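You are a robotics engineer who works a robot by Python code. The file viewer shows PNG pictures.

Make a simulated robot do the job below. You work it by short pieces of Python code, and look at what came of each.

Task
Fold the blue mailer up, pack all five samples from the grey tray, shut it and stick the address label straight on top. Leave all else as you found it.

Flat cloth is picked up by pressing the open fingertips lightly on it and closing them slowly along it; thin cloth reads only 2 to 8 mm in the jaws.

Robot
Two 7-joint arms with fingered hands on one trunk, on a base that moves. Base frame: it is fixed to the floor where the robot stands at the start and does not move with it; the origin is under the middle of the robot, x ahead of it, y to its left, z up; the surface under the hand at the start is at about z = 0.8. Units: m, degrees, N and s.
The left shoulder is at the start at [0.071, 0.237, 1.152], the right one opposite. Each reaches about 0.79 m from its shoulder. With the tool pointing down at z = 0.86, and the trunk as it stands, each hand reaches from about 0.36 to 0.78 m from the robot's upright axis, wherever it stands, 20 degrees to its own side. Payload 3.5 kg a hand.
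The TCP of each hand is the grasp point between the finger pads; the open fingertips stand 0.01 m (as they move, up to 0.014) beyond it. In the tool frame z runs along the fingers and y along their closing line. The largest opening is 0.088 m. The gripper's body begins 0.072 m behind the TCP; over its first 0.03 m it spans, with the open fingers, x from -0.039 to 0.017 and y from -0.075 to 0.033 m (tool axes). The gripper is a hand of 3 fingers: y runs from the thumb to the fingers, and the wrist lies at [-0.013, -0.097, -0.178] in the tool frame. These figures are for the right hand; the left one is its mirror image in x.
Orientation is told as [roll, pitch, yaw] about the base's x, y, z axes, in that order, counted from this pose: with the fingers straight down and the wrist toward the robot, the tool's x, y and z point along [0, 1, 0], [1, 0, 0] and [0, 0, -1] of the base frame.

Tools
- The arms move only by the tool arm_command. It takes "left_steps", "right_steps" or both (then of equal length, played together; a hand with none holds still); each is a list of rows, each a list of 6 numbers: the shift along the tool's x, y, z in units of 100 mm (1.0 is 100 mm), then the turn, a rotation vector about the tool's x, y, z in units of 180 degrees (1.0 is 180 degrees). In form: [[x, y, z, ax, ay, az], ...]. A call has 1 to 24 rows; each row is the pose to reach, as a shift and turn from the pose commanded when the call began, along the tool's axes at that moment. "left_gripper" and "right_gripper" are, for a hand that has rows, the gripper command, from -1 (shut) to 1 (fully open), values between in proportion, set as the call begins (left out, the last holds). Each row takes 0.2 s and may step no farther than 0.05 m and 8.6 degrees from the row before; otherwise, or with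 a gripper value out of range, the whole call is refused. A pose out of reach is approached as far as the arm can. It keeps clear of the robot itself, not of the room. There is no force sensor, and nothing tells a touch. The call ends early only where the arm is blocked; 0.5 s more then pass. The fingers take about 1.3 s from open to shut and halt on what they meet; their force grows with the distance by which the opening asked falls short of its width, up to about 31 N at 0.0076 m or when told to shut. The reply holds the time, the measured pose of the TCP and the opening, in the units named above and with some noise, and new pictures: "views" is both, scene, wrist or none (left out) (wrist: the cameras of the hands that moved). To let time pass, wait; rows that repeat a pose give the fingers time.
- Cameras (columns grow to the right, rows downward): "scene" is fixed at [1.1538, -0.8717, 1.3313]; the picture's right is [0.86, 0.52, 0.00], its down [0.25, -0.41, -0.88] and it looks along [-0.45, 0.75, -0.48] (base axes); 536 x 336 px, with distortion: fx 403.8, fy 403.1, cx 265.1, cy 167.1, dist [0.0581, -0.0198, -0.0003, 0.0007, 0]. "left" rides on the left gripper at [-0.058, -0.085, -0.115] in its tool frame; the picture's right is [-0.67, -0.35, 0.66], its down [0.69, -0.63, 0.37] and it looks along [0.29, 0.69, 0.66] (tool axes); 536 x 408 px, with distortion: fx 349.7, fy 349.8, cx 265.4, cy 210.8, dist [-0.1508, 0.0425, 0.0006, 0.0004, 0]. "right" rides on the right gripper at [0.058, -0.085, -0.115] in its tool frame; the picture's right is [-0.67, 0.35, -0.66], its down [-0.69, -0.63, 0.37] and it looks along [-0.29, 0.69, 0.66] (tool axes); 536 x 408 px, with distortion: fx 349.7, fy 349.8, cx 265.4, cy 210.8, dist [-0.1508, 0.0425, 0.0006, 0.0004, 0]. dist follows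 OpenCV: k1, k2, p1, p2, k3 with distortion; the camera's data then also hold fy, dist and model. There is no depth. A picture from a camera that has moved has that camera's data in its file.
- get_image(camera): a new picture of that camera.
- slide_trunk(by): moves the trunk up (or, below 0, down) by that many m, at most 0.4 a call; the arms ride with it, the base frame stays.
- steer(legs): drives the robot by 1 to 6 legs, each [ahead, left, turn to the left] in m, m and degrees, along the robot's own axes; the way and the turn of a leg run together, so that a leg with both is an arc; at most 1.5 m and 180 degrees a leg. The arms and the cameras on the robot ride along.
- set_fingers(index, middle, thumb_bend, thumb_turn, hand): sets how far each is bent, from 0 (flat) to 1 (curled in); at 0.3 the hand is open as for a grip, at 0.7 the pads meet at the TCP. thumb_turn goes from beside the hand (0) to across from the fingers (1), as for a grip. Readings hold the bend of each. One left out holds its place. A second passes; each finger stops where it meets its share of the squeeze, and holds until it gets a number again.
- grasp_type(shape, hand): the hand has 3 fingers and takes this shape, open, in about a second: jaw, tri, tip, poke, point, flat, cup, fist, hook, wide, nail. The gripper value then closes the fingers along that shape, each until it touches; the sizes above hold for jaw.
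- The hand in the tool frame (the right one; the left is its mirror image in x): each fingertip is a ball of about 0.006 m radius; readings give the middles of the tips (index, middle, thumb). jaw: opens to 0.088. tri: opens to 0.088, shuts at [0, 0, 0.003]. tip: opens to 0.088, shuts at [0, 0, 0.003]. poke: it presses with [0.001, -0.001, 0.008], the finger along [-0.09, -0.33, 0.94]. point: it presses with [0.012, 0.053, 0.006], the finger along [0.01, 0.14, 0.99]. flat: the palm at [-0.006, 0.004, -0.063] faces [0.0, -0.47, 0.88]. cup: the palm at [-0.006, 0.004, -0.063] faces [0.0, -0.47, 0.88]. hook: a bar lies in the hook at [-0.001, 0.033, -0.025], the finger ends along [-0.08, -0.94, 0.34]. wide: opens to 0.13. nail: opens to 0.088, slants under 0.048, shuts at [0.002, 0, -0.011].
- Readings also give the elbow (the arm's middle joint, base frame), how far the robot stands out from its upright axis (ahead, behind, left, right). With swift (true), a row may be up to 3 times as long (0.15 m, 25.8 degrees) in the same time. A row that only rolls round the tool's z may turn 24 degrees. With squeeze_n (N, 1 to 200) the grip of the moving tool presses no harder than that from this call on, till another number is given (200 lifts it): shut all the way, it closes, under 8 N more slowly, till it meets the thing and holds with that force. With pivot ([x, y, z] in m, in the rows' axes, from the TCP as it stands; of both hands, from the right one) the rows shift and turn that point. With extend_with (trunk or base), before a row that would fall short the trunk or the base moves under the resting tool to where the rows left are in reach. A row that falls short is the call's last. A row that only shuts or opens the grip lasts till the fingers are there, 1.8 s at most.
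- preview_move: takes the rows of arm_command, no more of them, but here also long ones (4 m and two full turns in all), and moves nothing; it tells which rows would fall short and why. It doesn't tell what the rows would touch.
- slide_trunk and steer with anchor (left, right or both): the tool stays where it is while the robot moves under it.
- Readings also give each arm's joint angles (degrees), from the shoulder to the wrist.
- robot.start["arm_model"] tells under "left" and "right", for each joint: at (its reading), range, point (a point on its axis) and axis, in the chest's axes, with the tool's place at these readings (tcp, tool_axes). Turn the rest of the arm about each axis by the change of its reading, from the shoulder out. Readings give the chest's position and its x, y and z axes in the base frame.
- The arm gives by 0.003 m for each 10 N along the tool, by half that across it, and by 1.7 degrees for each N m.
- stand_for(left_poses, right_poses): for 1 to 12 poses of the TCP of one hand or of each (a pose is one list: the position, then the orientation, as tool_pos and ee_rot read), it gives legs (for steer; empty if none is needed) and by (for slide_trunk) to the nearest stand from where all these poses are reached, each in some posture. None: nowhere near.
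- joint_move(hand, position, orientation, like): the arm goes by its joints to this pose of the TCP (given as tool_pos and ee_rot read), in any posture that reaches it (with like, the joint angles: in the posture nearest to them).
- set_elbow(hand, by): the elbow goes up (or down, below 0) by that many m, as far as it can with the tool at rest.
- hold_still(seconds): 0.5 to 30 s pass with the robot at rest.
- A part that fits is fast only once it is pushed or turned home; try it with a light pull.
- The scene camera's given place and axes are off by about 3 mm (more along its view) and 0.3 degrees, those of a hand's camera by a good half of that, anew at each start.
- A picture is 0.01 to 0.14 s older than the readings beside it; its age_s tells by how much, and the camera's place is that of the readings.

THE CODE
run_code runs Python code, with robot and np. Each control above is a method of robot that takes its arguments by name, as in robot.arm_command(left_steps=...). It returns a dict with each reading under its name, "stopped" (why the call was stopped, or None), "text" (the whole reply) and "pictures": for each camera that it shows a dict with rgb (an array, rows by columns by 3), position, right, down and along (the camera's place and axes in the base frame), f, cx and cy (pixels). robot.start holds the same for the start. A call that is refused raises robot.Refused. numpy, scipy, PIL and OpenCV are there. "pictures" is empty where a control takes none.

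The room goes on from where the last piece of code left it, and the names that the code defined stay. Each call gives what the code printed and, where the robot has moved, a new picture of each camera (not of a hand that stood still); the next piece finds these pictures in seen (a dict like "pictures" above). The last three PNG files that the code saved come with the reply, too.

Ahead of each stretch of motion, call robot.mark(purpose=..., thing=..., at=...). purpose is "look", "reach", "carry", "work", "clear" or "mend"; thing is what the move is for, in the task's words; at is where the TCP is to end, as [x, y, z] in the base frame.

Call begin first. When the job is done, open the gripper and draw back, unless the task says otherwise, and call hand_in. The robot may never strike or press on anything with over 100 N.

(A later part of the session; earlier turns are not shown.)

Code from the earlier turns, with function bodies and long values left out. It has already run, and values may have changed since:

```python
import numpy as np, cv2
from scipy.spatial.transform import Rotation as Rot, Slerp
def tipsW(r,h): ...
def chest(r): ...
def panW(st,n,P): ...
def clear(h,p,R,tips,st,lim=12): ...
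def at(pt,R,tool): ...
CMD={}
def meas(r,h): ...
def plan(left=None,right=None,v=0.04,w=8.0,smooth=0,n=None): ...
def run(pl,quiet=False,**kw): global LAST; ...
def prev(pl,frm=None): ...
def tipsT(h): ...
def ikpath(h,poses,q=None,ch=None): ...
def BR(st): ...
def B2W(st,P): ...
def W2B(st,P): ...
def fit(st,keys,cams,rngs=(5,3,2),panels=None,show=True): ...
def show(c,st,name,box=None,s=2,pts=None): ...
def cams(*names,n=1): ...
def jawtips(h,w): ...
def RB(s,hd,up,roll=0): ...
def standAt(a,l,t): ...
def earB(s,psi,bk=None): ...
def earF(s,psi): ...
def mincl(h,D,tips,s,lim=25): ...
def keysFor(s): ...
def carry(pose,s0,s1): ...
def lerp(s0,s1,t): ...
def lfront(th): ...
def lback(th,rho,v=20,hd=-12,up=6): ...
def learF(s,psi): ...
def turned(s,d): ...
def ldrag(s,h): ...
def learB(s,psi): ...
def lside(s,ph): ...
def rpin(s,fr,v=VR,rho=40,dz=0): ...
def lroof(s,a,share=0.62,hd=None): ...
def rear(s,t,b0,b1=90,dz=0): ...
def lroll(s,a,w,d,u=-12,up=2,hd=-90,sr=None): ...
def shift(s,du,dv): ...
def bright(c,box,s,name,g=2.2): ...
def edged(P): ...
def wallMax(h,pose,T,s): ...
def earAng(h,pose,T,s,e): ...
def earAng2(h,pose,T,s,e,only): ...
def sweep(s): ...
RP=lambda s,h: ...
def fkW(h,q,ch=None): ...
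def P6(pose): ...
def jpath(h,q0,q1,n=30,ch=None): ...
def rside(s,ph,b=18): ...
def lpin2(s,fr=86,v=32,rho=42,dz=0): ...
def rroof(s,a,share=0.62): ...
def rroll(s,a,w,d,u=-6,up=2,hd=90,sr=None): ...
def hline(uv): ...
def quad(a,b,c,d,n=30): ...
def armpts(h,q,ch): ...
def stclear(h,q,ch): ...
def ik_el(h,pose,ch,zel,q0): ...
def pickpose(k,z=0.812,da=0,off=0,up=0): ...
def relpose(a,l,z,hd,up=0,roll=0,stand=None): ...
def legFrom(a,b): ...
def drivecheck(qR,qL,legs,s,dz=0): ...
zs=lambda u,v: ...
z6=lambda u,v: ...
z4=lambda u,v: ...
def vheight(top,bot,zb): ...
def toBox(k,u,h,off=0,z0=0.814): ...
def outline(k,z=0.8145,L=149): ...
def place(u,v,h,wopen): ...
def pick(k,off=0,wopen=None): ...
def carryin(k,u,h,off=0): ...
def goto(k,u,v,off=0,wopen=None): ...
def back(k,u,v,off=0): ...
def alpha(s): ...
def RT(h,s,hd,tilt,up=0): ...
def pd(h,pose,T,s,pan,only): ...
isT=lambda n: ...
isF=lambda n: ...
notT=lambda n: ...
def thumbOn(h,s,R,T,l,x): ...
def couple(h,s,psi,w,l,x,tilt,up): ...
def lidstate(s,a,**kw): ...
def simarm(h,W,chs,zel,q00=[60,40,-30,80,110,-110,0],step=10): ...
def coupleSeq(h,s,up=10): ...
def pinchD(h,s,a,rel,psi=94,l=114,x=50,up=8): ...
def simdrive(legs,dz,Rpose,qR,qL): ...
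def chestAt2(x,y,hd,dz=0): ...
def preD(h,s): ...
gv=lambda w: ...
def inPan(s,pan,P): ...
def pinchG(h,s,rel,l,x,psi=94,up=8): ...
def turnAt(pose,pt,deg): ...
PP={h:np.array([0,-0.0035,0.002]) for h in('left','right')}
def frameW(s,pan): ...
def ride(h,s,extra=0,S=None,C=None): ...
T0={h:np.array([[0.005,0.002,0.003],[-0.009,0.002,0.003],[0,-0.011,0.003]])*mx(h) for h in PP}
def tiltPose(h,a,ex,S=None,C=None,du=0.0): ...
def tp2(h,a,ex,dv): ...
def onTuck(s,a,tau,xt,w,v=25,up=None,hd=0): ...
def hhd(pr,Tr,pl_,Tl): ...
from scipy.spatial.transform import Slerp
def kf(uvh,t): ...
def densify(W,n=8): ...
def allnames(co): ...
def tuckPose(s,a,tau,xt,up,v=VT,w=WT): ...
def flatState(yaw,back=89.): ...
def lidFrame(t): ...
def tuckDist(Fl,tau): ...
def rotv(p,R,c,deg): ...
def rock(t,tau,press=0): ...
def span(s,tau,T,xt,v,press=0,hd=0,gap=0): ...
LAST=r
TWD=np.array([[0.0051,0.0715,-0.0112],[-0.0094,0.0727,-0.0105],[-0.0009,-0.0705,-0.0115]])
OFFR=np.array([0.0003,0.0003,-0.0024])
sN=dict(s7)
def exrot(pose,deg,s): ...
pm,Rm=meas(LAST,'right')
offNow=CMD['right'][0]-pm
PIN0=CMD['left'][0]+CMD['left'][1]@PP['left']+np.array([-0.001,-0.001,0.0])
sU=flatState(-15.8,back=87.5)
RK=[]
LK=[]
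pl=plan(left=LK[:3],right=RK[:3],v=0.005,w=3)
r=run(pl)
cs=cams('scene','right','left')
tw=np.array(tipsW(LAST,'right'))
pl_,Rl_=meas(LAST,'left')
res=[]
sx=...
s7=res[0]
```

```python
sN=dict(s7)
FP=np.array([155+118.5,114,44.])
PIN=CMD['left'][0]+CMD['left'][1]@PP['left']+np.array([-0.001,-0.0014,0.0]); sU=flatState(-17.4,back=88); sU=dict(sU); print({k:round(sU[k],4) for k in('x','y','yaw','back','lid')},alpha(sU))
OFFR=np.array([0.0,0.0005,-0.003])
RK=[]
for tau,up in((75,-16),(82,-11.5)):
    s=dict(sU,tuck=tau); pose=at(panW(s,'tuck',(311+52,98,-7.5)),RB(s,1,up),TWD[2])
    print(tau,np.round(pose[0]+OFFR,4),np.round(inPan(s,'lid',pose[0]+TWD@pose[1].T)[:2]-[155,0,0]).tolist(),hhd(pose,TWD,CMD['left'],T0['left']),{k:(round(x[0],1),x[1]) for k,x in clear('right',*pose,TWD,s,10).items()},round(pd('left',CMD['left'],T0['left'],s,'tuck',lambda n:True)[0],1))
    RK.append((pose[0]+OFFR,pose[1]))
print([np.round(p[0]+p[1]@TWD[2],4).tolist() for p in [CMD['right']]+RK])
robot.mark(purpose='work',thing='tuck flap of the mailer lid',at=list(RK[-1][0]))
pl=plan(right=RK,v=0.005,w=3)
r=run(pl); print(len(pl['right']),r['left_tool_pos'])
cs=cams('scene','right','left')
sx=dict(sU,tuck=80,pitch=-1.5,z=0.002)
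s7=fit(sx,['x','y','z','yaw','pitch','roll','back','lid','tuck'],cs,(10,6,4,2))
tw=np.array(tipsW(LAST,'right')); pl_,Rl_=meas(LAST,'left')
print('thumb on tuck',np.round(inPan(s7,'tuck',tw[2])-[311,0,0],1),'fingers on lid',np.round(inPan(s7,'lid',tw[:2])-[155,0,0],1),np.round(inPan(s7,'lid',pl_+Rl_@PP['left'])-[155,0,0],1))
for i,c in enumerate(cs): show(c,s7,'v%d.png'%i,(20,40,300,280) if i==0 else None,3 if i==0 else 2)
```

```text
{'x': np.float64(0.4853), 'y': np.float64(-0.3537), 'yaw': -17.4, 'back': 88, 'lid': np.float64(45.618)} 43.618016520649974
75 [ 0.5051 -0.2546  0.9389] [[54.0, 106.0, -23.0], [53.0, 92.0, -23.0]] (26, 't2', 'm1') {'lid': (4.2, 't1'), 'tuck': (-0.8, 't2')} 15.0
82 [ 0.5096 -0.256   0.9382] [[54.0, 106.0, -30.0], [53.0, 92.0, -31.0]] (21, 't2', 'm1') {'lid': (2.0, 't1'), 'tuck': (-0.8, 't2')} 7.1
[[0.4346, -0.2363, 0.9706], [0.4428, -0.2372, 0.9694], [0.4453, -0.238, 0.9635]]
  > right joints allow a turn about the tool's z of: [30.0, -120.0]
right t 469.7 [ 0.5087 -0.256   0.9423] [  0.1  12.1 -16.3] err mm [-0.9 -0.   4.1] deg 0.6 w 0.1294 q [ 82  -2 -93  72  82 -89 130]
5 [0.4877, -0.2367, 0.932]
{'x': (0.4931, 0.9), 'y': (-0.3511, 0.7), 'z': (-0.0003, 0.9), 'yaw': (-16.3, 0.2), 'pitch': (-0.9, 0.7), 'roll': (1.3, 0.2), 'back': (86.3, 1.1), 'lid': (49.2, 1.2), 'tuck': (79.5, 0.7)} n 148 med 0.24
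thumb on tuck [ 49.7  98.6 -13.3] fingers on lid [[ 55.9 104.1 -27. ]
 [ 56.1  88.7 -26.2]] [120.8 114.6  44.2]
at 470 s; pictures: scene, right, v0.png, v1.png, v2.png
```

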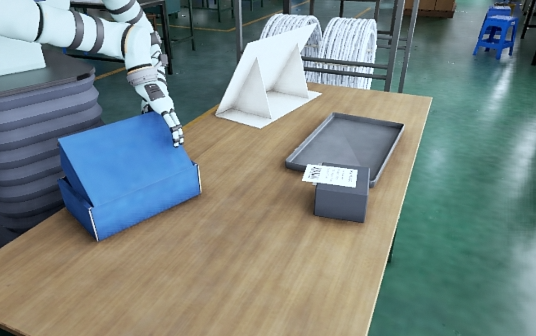

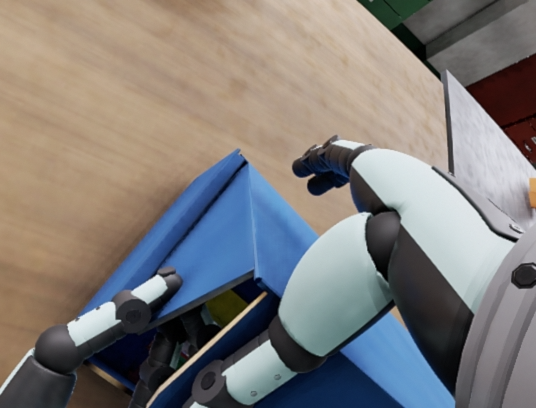

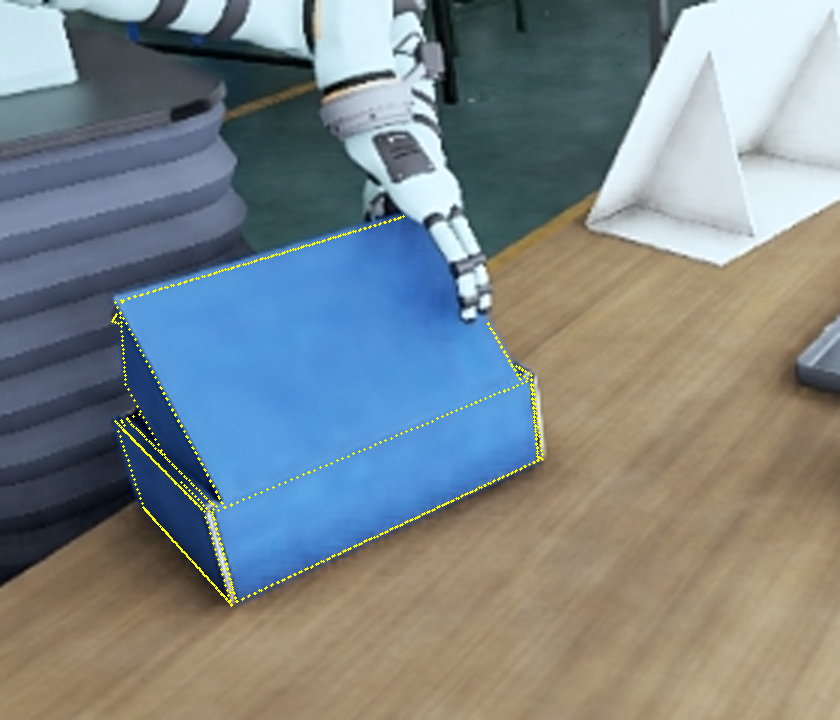

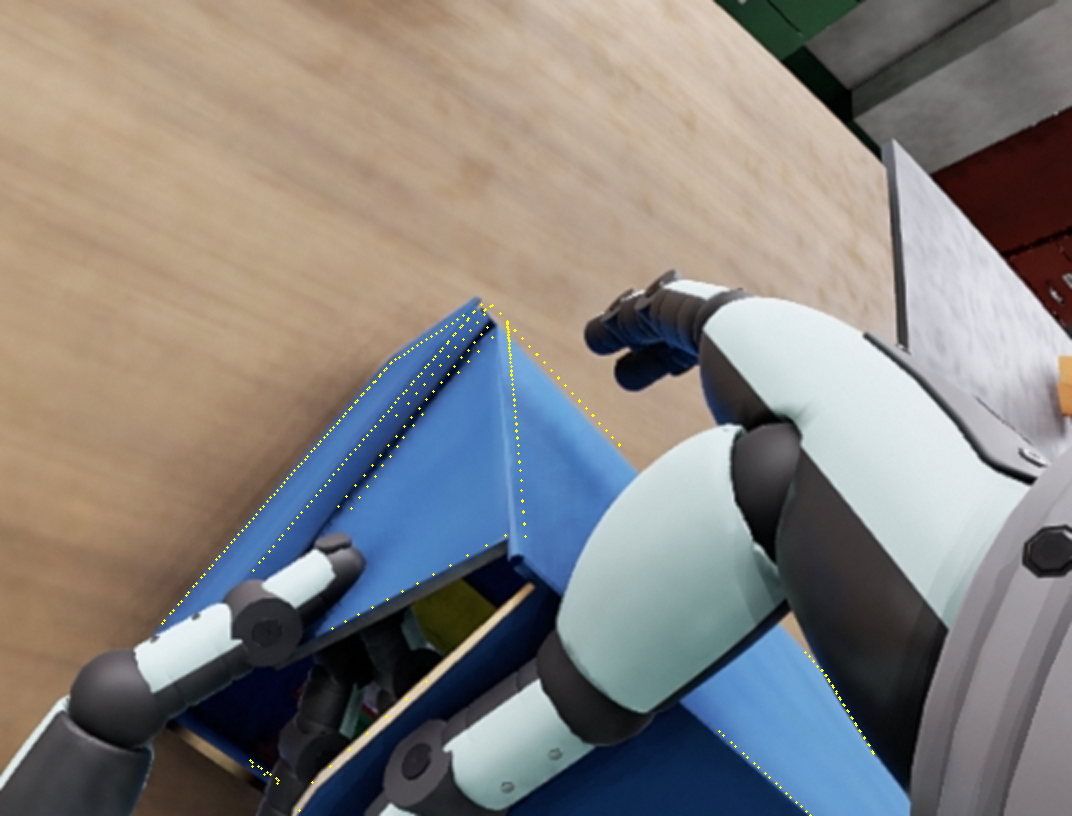

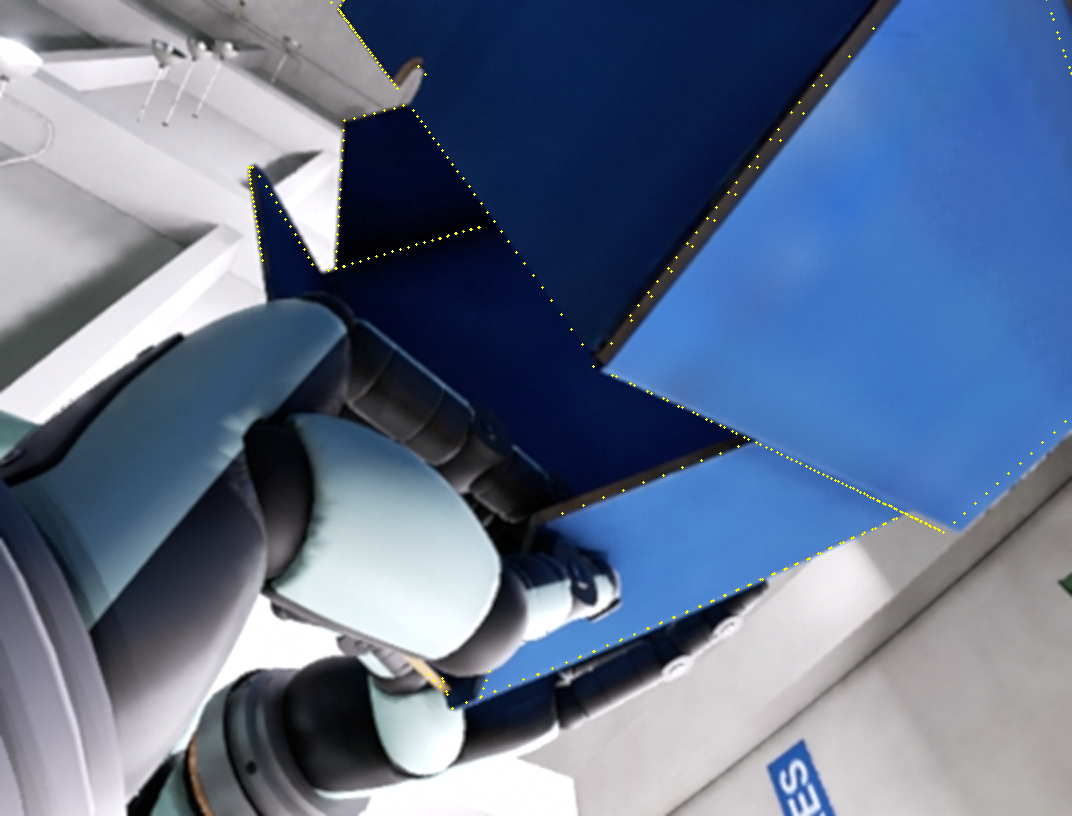

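```python
sN=dict(s7)
FP=np.array([155+119.5,114,44.])
PIN=CMD['left'][0]+CMD['left'][1]@PP['left']+np.array([-0.0005,-0.001,0.001]); sU=flatState(-16.4,back=87.5); print({k:round(sU[k],4) for k in('x','y','yaw','back','lid')},alpha(sU))
TT=jawtips('right',0.06); VT=58
c0=CMD['right']; uB=BR(sU)@np.array([1.,0,0]); vB=BR(sU)@np.array([0,1.,0]); up_=np.array([0,0,1.])
way1=[(c0[0]+0.015*up_-0.008*uB,c0[1]),(c0[0]+0.050*up_-0.020*uB-0.008*vB,c0[1])]
keep,upk,s=span(sU,47,TT,50,VT,press=-2.0); keep=(keep[0]+OFFR,keep[1]); print(upk,np.round(keep[0],4),np.round(way1[-1][0],4))
for P_ in way1: print({k:(round(x[0],1),x[1]) for k,x in clear('right',P_[0]-OFFR,P_[1],TWD,dict(sU,tuck=40),20).items()})
way2=[(keep[0]+0.022*up_+0.012*uB+0.02*vB,keep[1]),(keep[0]+0.012*up_+0.002*uB,keep[1]),keep]
for P_ in [way1[-1]]+way2: print({k:(round(x[0],1),x[1]) for k,x in clear('right',P_[0]-OFFR,P_[1],TT,dict(sU,tuck=40),20).items()})
```

```text
{'x': np.float64(0.4877), 'y': np.float64(-0.3533), 'yaw': -16.4, 'back': 87.5, 'lid': np.float64(45.9665)} 43.46647883710614
-12.408825433095432 [ 0.4674 -0.2864  0.99  ] [ 0.4882 -0.258   0.9882]
{'lid': (19.2, 't1'), 'tuck': (-6.8, 't2')}
{'tuck': (9.3, 't2')}
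{'lid': (9.9, 'i3'), 'tuck': (-6.8, 't2'), 'dustL': (17.9, 'i3')}
{'tuck': (16.3, 't2')}
{'lid': (11.7, 'm3'), 'tuck': (5.2, 't2')}
{'lid': (2.0, 'm3'), 'tuck': (-6.8, 't2')}
at 470 s; pictures: none, as the robot has not moved
```

```python
way1=[(c0[0]+0.018*up_-0.009*uB,c0[1]),(c0[0]+0.058*up_-0.030*uB-0.012*vB,c0[1])]
way2=[(keep[0]+0.020*up_+0.004*uB+0.012*vB,keep[1]),(keep[0]+0.009*up_,keep[1]),keep]
robot.mark(purpose='reach',thing='tuck flap of the mailer lid',at=list(keep[0]))
r=run(plan(right=way1,v=0.018,w=5))
pl=plan(right=way2,v=0.008,w=4); print(len(pl['right']))
r=run(pl,right_gripper=2*0.06/0.13-1)
print(r['right_shape'],r['right_bend'],np.round(tipsT('right'),4).tolist(),r['left_tool_pos'])
cs=cams('scene','right','left')
sx=dict(sU,tuck=46,pitch=-0.5,z=0.001)
s7=fit(sx,['x','y','z','yaw','pitch','roll','back','lid','tuck'],cs,(10,6,4,2))
tw=np.array(tipsW(LAST,'right')); pl_,Rl_=meas(LAST,'left')
print('thumb on tuck',np.round(inPan(s7,'tuck',tw[2])-[311,0,0],1),'fingers on lid',np.round(inPan(s7,'lid',tw[:2])-[155,0,0],1),np.round(inPan(s7,'lid',pl_+Rl_@PP['left'])-[155,0,0],1))
for i,c in enumerate(cs): show(c,s7,'v%d.png'%i,(20,40,300,280) if i==0 else None,3 if i==0 else 2)
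```

```text
> right joints allow a turn about the tool's z of: [40.0, -160.0]
right t 471.1 [ 0.4775 -0.2607  0.9961] [  0.1  11.5 -16.3] err mm [ 0.  -1.7 -0.1] deg 0.1 w 0.1296 q [ 88   3 -90  86  89 -98 141]
7
  > right joints allow a turn about the tool's z of: [40.0, -170.0]
right t 472.9 [ 0.4664 -0.286   0.9926] [ -0.1  12.3 -16.4] err mm [-1.   0.4  2.6] deg 0.1 w 0.0626 q [ 87   8 -92  93  88 -97 143]
wide [0.43, 0.43, 0.4, 0.99] [[0.0049, 0.0344, 0.0038], [-0.0095, 0.0358, 0.0031], [0.0008, -0.0405, 0.0027]] [0.4875, -0.237, 0.9335]
{'x': (0.4955, 0.7), 'y': (-0.3547, 0.6), 'z': (0.0049, 0.6), 'yaw': (-17.9, 0.2), 'pitch': (-5.5, 0.4), 'roll': (0.6, 0.2), 'back': (87.8, 0.9), 'lid': (46.5, 1.2), 'tuck': (43.8, 1.0)} n 172 med 0.21
thumb on tuck [ 43.5  58.3 -10. ] fingers on lid [[127.6  64.  -11.1]
 [126.6  49.7 -12.7]] [116.2 114.5  42.5]
at 474 s; pictures: scene, right, v0.png, v1.png, v2.png
```

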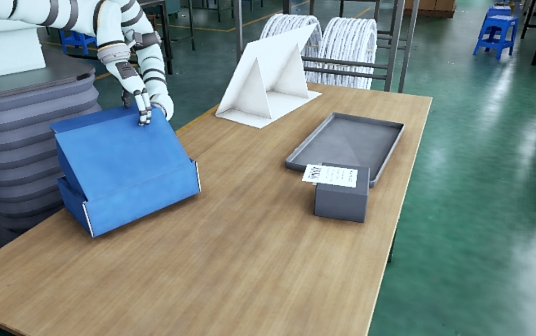

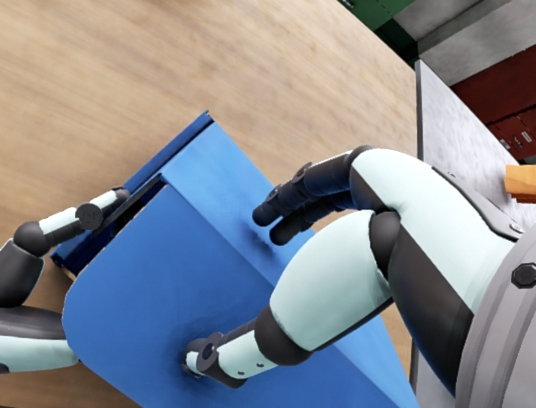

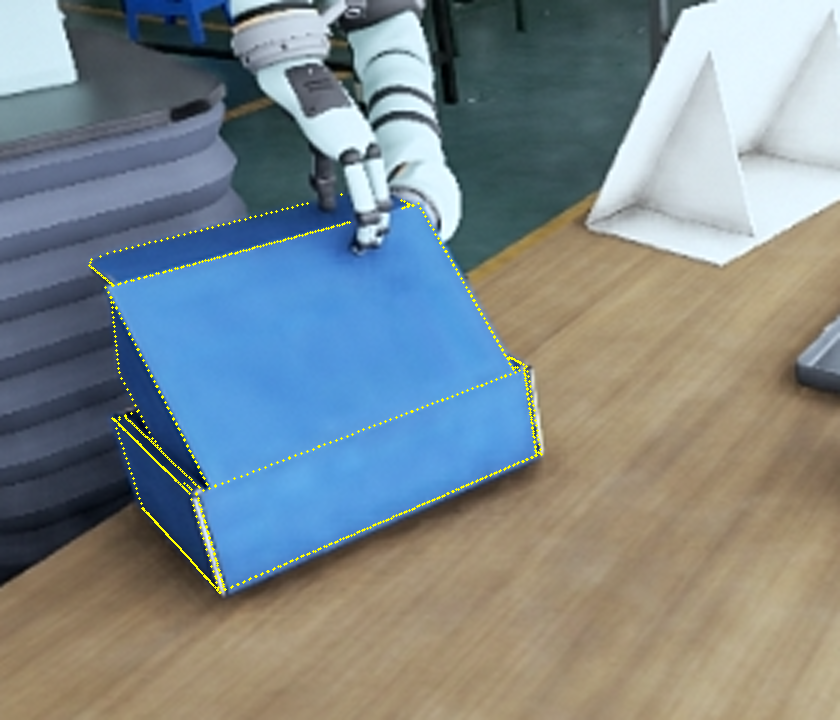

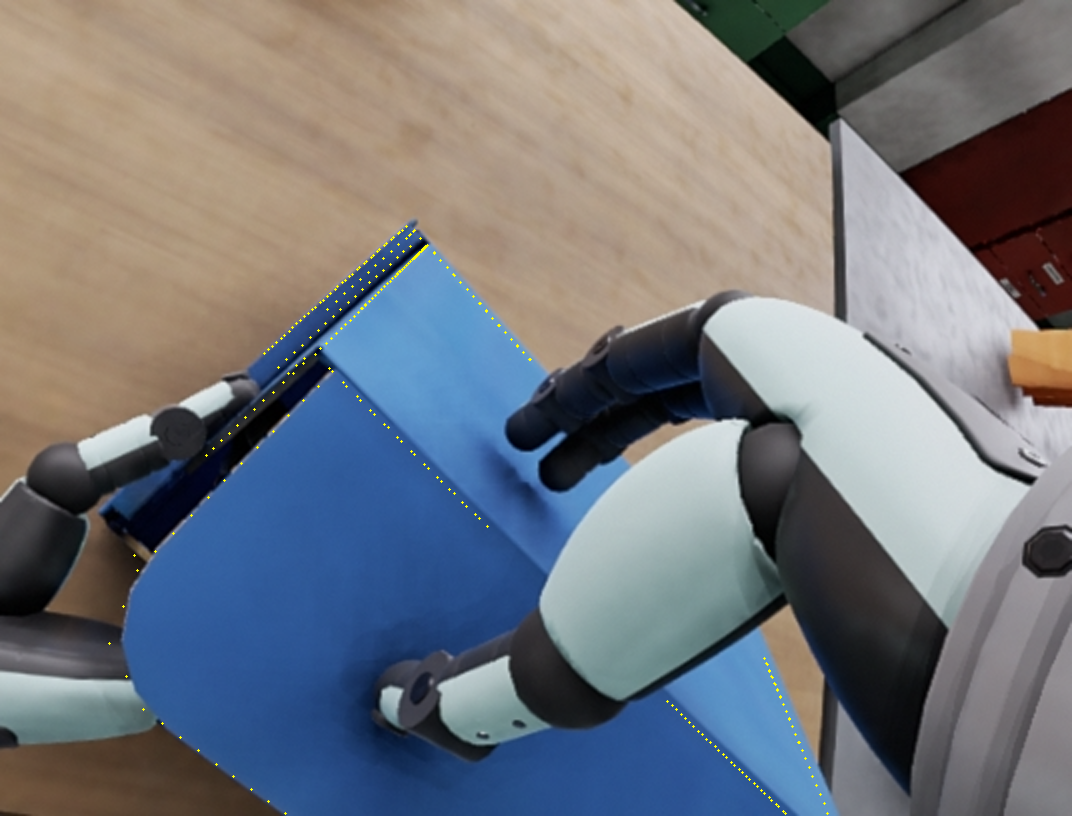

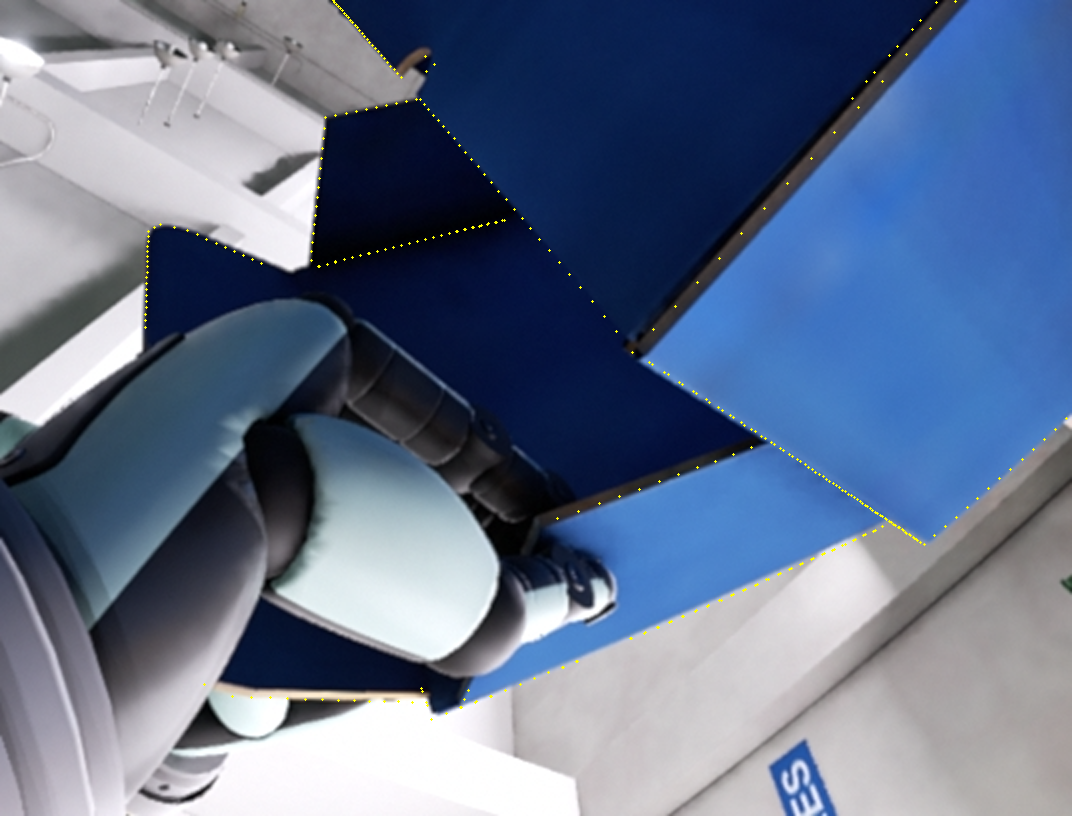

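```python
sN=dict(s7)
fe=B2W(sN,(-79,0,0)); sP=dict(sN,pitch=0,roll=0,z=0); d=fe-B2W(sP,(-79,0,0)); sP['x']+=d[0]; sP['y']+=d[1]; print({k:round(sP[k],4) for k in('x','y','yaw','back','lid')})
WL=0.024; TL_=jawtips('left',WL); FTp=TL_[:2].mean(0)
def holdPose(s,u=-52,v=123,hd=90,tilt=0,up=52,dz=0): return at(B2W(s,(u,v,78.5+6+dz)),RT('left',s,hd,tilt,up),FTp)
chs=chest(LAST)
for hd,tilt,up in((90,0,52),(70,0,54),(90,20,52),(60,0,58),(50,0,62)):
    P_=holdPose(sP,hd=hd,tilt=tilt,up=up)
    l0=CMD['left']; mid=(l0[0]-0.04*l0[1][:,2]+0.04*vB,l0[1])
    D=densify([l0,mid,P_],5); Q=ikpath('left',D); q,e=Q[-1]
    m={}
    for a in (45,60,75,90):
        for k,x in clear('left',*P_,TL_,dict(sP,lid=a+90-sP['back'],tuck=100 if a<80 else 90),15).items(): m[k]=min(m.get(k,99),round(x[0],1))
    print(hd,tilt,up,np.round(q),round(e,4),'stand',round(stclear('left',q,chs),3),'rot',round(np.degrees(Rot.from_matrix(P_[1]@l0[1].T).magnitude())),m,np.round(W2B(sP,P_[0]+TL_@P_[1].T),1).tolist())
```

```text
{'x': np.float64(0.4959), 'y': np.float64(-0.3548), 'yaw': -17.8739, 'back': 87.8228, 'lid': 46.5391}
90 0 52 [ 43.  44. -94.  50. -22. 101.   5.] 0.0001 stand 0.09 rot 110 {'front': 12.3, 'dustL': -0.1, 'eFL': 5.0, 'outL': 2.1, 'strL': 0.4, 'inL': 2.3, 'tuck': 11.3, 'lid': 4.5} [[-59.0, 123.0, 84.5], [-45.0, 123.0, 84.5], [-54.0, 145.8, 55.3]]
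70 0 54 [ 31.  53. -84.  68.  -3.  77.   5.] 0.0 stand 0.067 rot 103 {'front': 12.6, 'dustL': -1.5, 'eFL': 5.0, 'outL': 2.0, 'strL': 0.3, 'inL': 1.8, 'tuck': 9.2, 'lid': 3.7} [[-58.6, 120.6, 84.5], [-45.4, 125.4, 84.5], [-61.3, 142.8, 54.6]]
90 20 52 [ 40.  46. -88.  53. -25.  98. -12.] 0.0001 stand 0.083 rot 94 {'front': 11.8, 'dustL': -0.1, 'eFL': 2.7, 'outL': -0.3, 'strL': -2.0, 'inL': 0.1, 'tuck': 9.7, 'lid': 4.1} [[-58.6, 123.0, 82.1], [-45.4, 123.0, 86.9], [-43.9, 145.8, 56.4]]
60 0 58 [ 23.  53. -77.  72.   4.  73.   0.] 0.0 stand 0.073 rot 101 {'front': 13.1, 'dustL': -2.6, 'eFL': 5.1, 'outL': 2.0, 'strL': 0.3, 'inL': 1.8, 'tuck': 8.6, 'lid': 2.9} [[-58.1, 119.5, 84.5], [-45.9, 126.5, 84.5], [-63.5, 139.0, 53.1]]
50 0 62 [ 15.  51. -69.  75.  10.  71.  -7.] 0.0001 stand 0.087 rot 99 {'front': 10.6, 'dustL': -3.6, 'eFL': 4.7, 'outL': 1.2, 'strL': 0.3, 'inL': 1.8, 'table': 11.0, 'tuck': 7.8, 'lid': 2.4} [[-57.4, 118.5, 84.5], [-46.6, 127.5, 84.5], [-64.7, 135.0, 51.8]]
at 474 s; pictures: none, as the robot has not moved
```

```python
HP=holdPose(sP,u=-50,v=123.5,up=55,dz=10)
l0=CMD['left']; slx=Slerp([0,1],Rot.from_matrix([l0[1],HP[1]]))
L1=(l0[0]-0.030*l0[1][:,2]+np.array([0,0,0.004]),l0[1])
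def kl(uvh,t): return (B2W(sP,uvh),slx(t).as_matrix())
print(np.round(W2B(sP,l0[0])),np.round(W2B(sP,L1[0])),np.round(W2B(sP,HP[0])))
wayL=[L1,kl((-70,150,128),0.12),kl((-62,162,116),0.45),kl((-54,152,100),0.8),HP]
pl=plan(left=wayL,v=0.02,w=8.3,smooth=1)
D=densify([l0]+pl['left'],2)
print(len(pl['left']))
for sx in (sN,sP): print({k:(round(x[0],1),x[1],x[2]) for k,x in mincl('left',D[2:],TL_,sx,25).items()})
Q=ikpath('left',D[::2]); print([round(stclear('left',q,chs),3) for q,e in Q]); print([np.round(q).tolist() for q,e in Q[::3]])
print(min(hhd(CMD['right'],TT,p,TL_) for p in D))
print(prev(pl))
```

```text
[-45. 110. 131.] [-74. 108. 130.] [-52. 136.  81.]
17
{'dustL': (-0.4, 'i3', 4), 'strL': (7.9, 'm3', 32), 'outL': (9.5, 'm3', 32), 'inL': (9.9, 'm3', 32), 'eFL': (14.6, 'm3', 32)}
{'dustL': (1.1, 'm2', 32), 'strL': (10.4, 'i3', 32), 'outL': (10.9, 't2', 32), 'inL': (12.1, 'i3', 32), 'eFL': (14.4, 't2', 32), 'front': (19.6, 'i3', 32)}
[0.185, 0.188, 0.191, 0.167, 0.143, 0.127, 0.113, 0.098, 0.085, 0.073, 0.064, 0.058, 0.054, 0.053, 0.056, 0.065, 0.081, 0.091]
[[-13.0, 35.0, -34.0, 100.0, -4.0, 34.0, -89.0], [-15.0, 42.0, -35.0, 104.0, -1.0, 34.0, -83.0], [-4.0, 59.0, -45.0, 104.0, 5.0, 35.0, -60.0], [15.0, 68.0, -63.0, 98.0, 2.0, 45.0, -34.0], [31.0, 65.0, -78.0, 85.0, -8.0, 63.0, -11.0], [40.0, 53.0, -87.0, 64.0, -19.0, 88.0, 2.0]]
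(43, 'i3', 'm3')
every row is in reach
left fingertips at the last pose, as now bent (base frame): [[0.483, -0.211, 0.882], [0.495, -0.214, 0.884], [0.489, -0.207, 0.875]]
at 474 s; pictures: scene
```

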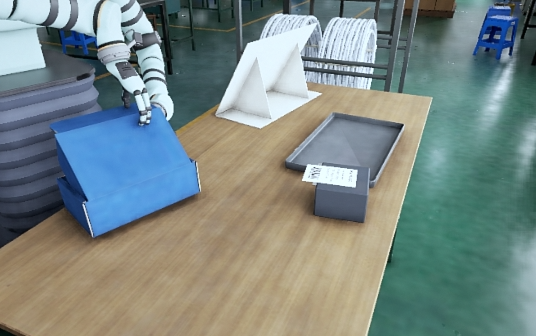

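```python
HP=holdPose(sP,u=-52,v=132,up=55,dz=12)
L1=(l0[0]-0.038*l0[1][:,2]+np.array([0,0,0.005]),l0[1])
wayL=[L1,kl((-80,148,128),0.12),kl((-68,164,116),0.45),kl((-57,156,100),0.8),HP]
pl=plan(left=wayL,v=0.02,w=8.3,smooth=1)
D=densify([l0]+pl['left'],2)
for sx in (sN,sP): print({k:(round(x[0],1),x[1],x[2]) for k,x in mincl('left',D[2:],TL_,sx,15).items()})
robot.mark(purpose='reach',thing='left wall of the mailer, to hold it',at=list(HP[0]))
pl['left']=[CMD['left']]+pl['left']
r=run(pl,left_gripper=gv(WL))
print(np.round(tipsT('left'),4).tolist(),r['right_tool_pos'])
cs=cams('scene','right','left')
s7=fit(dict(sP,tuck=44),['x','y','yaw','back','lid','tuck'],cs,(14,8,4,2))
tw=np.array(tipsW(LAST,'right'))
print('thumb on tuck',np.round(inPan(s7,'tuck',tw[2])-[311,0,0],1),'fingers on lid',np.round(inPan(s7,'lid',tw[:2])-[155,0,0],1))
for i,c in enumerate(cs): show(c,s7,'v%d.png'%i,(20,40,300,280) if i==0 else None,3 if i==0 else 2)
```

```text
{'dustL': (6.4, 't2', 1), 'outL': (12.6, 'm3', 32), 'strL': (11.7, 'm3', 32)}
{'dustL': (6.8, 't2', 0), 'strL': (13.6, 'i3', 32), 'outL': (14.6, 'i3', 32)}
  > left joints allow a turn about the tool's z of: [360.0, -250.0]
left t 478.7 [ 0.4884 -0.2016  0.8857] [   0.   -55.2 -107.6] err mm [-0.5 -1.1  0.4] deg 0.3 w 0.0228 q [ 40  45 -88  49 -27 105   5]
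[[-0.0053, 0.0177, 0.0034], [0.0085, 0.019, 0.0035], [0.0004, -0.0192, 0.0031]] [0.467, -0.2862, 0.9916]
{'x': (0.495, 0.3), 'y': (-0.3562, 0.3), 'yaw': (-16.9, 0.1), 'back': (90.7, 0.6), 'lid': (43.7, 0.9), 'tuck': (43.8, 1.0)} n 204 med 0.37
thumb on tuck [53.2 58.5 -6.7] fingers on lid [[137.3  64.5  -7.7]
 [137.2  49.6  -7.4]]
at 479 s; pictures: scene, left, v0.png, v1.png, v2.png
```

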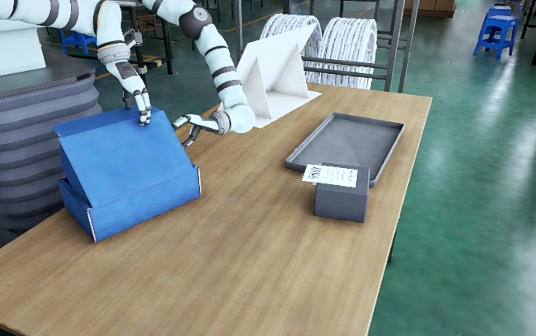

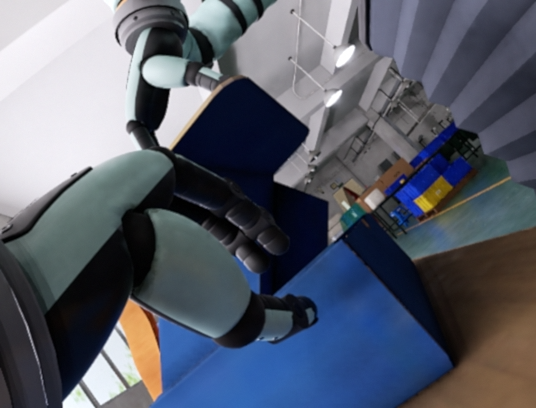

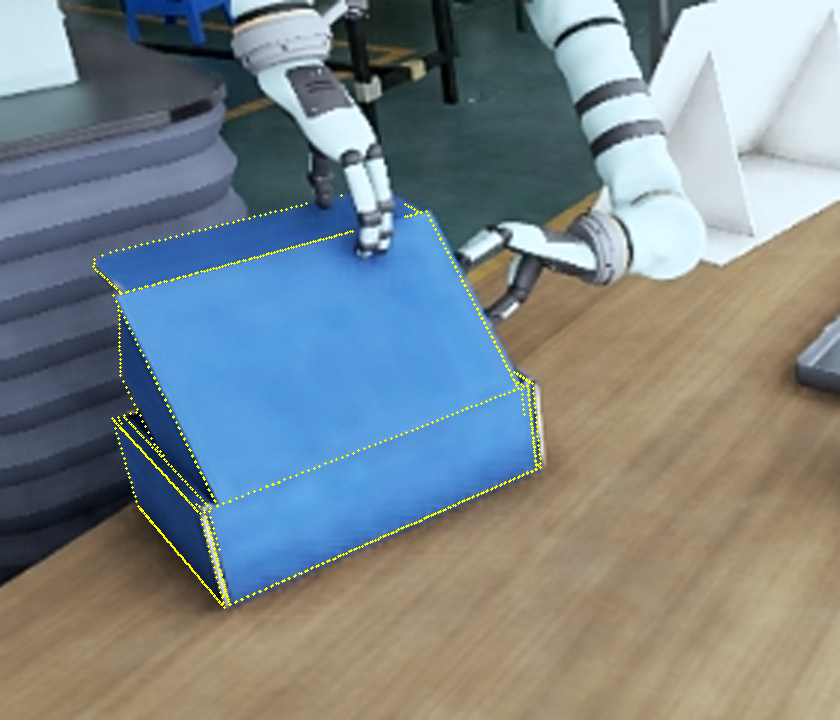

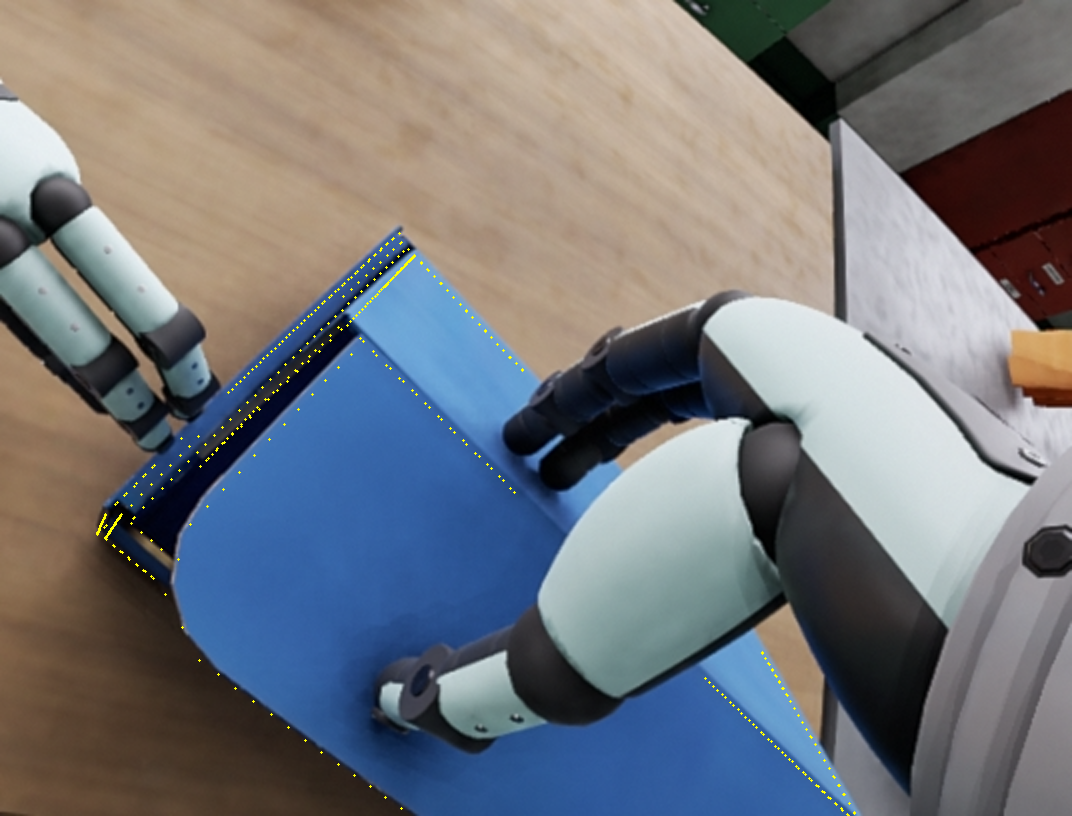

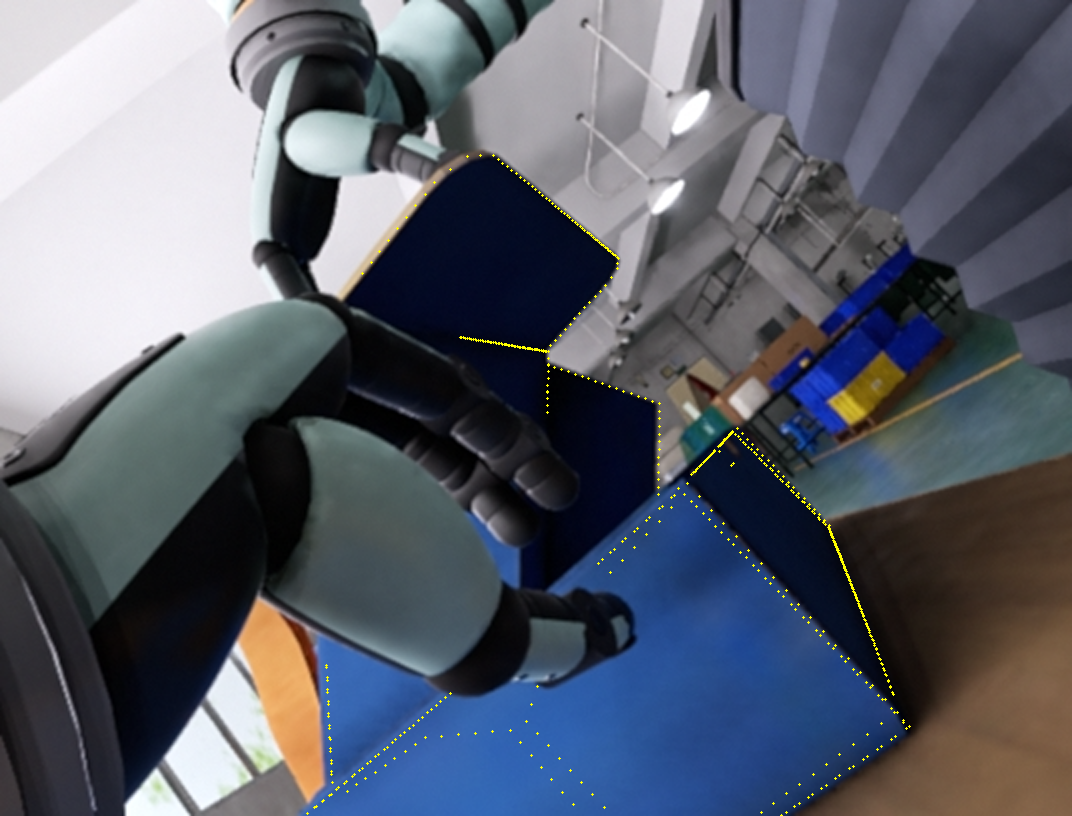

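```python
s8=fit(s7,['x','y','z','yaw','roll','pitch','back','lid','tuck','front'],cs,(5,3,2))
s9=fit(s7,['x','y','z','yaw','back','lid','tuck'],cs[1:],(5,3,2))
twl=np.array(tipsW(LAST,'left'))
for s in (s7,s8,s9): print(np.round(W2B(s,twl),1).tolist())
s_=dict(s7)
offL=CMD['left'][0]-meas(LAST,'left')[0]; print(np.round(offL*1000,1))
```

```text
{'x': (0.4949, 0.4), 'y': (-0.3568, 0.3), 'z': (0.0029, 0.4), 'yaw': (-16.9, 0.1), 'roll': (-0.3, 0.2), 'pitch': (0.0, 0.3), 'back': (89.0, 1.0), 'lid': (46.8, 1.4), 'tuck': (43.0, 1.5), 'front': (88.7, 0.6)} n 233 med 0.28
{'x': (0.4947, 0.3), 'y': (-0.3569, 0.4), 'z': (0.0031, 0.3), 'yaw': (-16.9, 0.1), 'back': (89.3, 0.6), 'lid': (46.2, 0.9), 'tuck': (44.0, 1.4)} n 142 med 0.29
[[-56.7, 133.2, 96.5], [-42.9, 132.2, 97.5], [-50.7, 154.4, 66.4]]
[[-56.8, 133.3, 94.2], [-43.0, 132.3, 95.3], [-50.8, 154.7, 64.2]]
[[-56.7, 133.9, 93.4], [-42.9, 132.9, 94.4], [-50.7, 155.1, 63.3]]
[ 0.5  1.1 -0.4]
at 479 s; pictures: none, as the robot has not moved
```

```python
s_=dict(s9,front=89)
vB=BR(s_)@np.array([0,1.,0]); uB=BR(s_)@np.array([1.,0,0])
l0=CMD['left']
wayL=[(l0[0]-0.0102*vB-0.003*up_,l0[1]),(l0[0]-0.0102*vB-0.0155*up_,l0[1])]
robot.mark(purpose='work',thing='left wall of the mailer, to hold it',at=list(wayL[-1][0]))
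r=run(plan(left=wayL,v=0.007))
print(np.round(tipsT('left'),4).tolist())
cs=cams('scene','right','left')
s8=fit(s_,['x','y','z','yaw','roll','pitch','back','lid','tuck','front'],cs,(5,3,2))
tw=np.array(tipsW(LAST,'right')); twl=np.array(tipsW(LAST,'left'))
print('thumb on tuck',np.round(inPan(s8,'tuck',tw[2])-[311,0,0],1),'fingers on lid',np.round(inPan(s8,'lid',tw[:2])-[155,0,0],1),np.round(W2B(s8,twl),1).tolist())
for i,c in enumerate(cs): show(c,s8,'v%d.png'%i,(20,40,300,280) if i==0 else None,3 if i==0 else 2)
```

```text
> left joints allow a turn about the tool's z of: [360.0, -250.0]
left t 480.1 [ 0.4862 -0.2113  0.871 ] [   0.1  -55.2 -107.6] err mm [ 0.2 -1.1  1.2] deg 0.4 w 0.0238 q [ 40  42 -88  45 -28 106   4]
[[-0.0054, 0.0194, 0.0042], [0.0081, 0.0192, 0.003], [0.0004, -0.0192, 0.0031]]
{'x': (0.4939, 0.4), 'y': (-0.3565, 0.5), 'z': (0.0022, 0.8), 'yaw': (-17.0, 0.1), 'roll': (-0.2, 0.2), 'pitch': (-0.5, 0.5), 'back': (89.0, 1.2), 'lid': (46.1, 1.5), 'tuck': (43.7, 1.1), 'front': (89.7, 0.8)} n 220 med 0.29
thumb on tuck [52.  58.5 -7.3] fingers on lid [[136.1  64.6  -7.8]
 [136.   49.7  -7.5]] [[-54.7, 121.9, 81.5], [-41.2, 122.8, 82.0], [-48.9, 144.9, 50.5]]
at 480 s; pictures: scene, left, v0.png, v1.png, v2.png
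```

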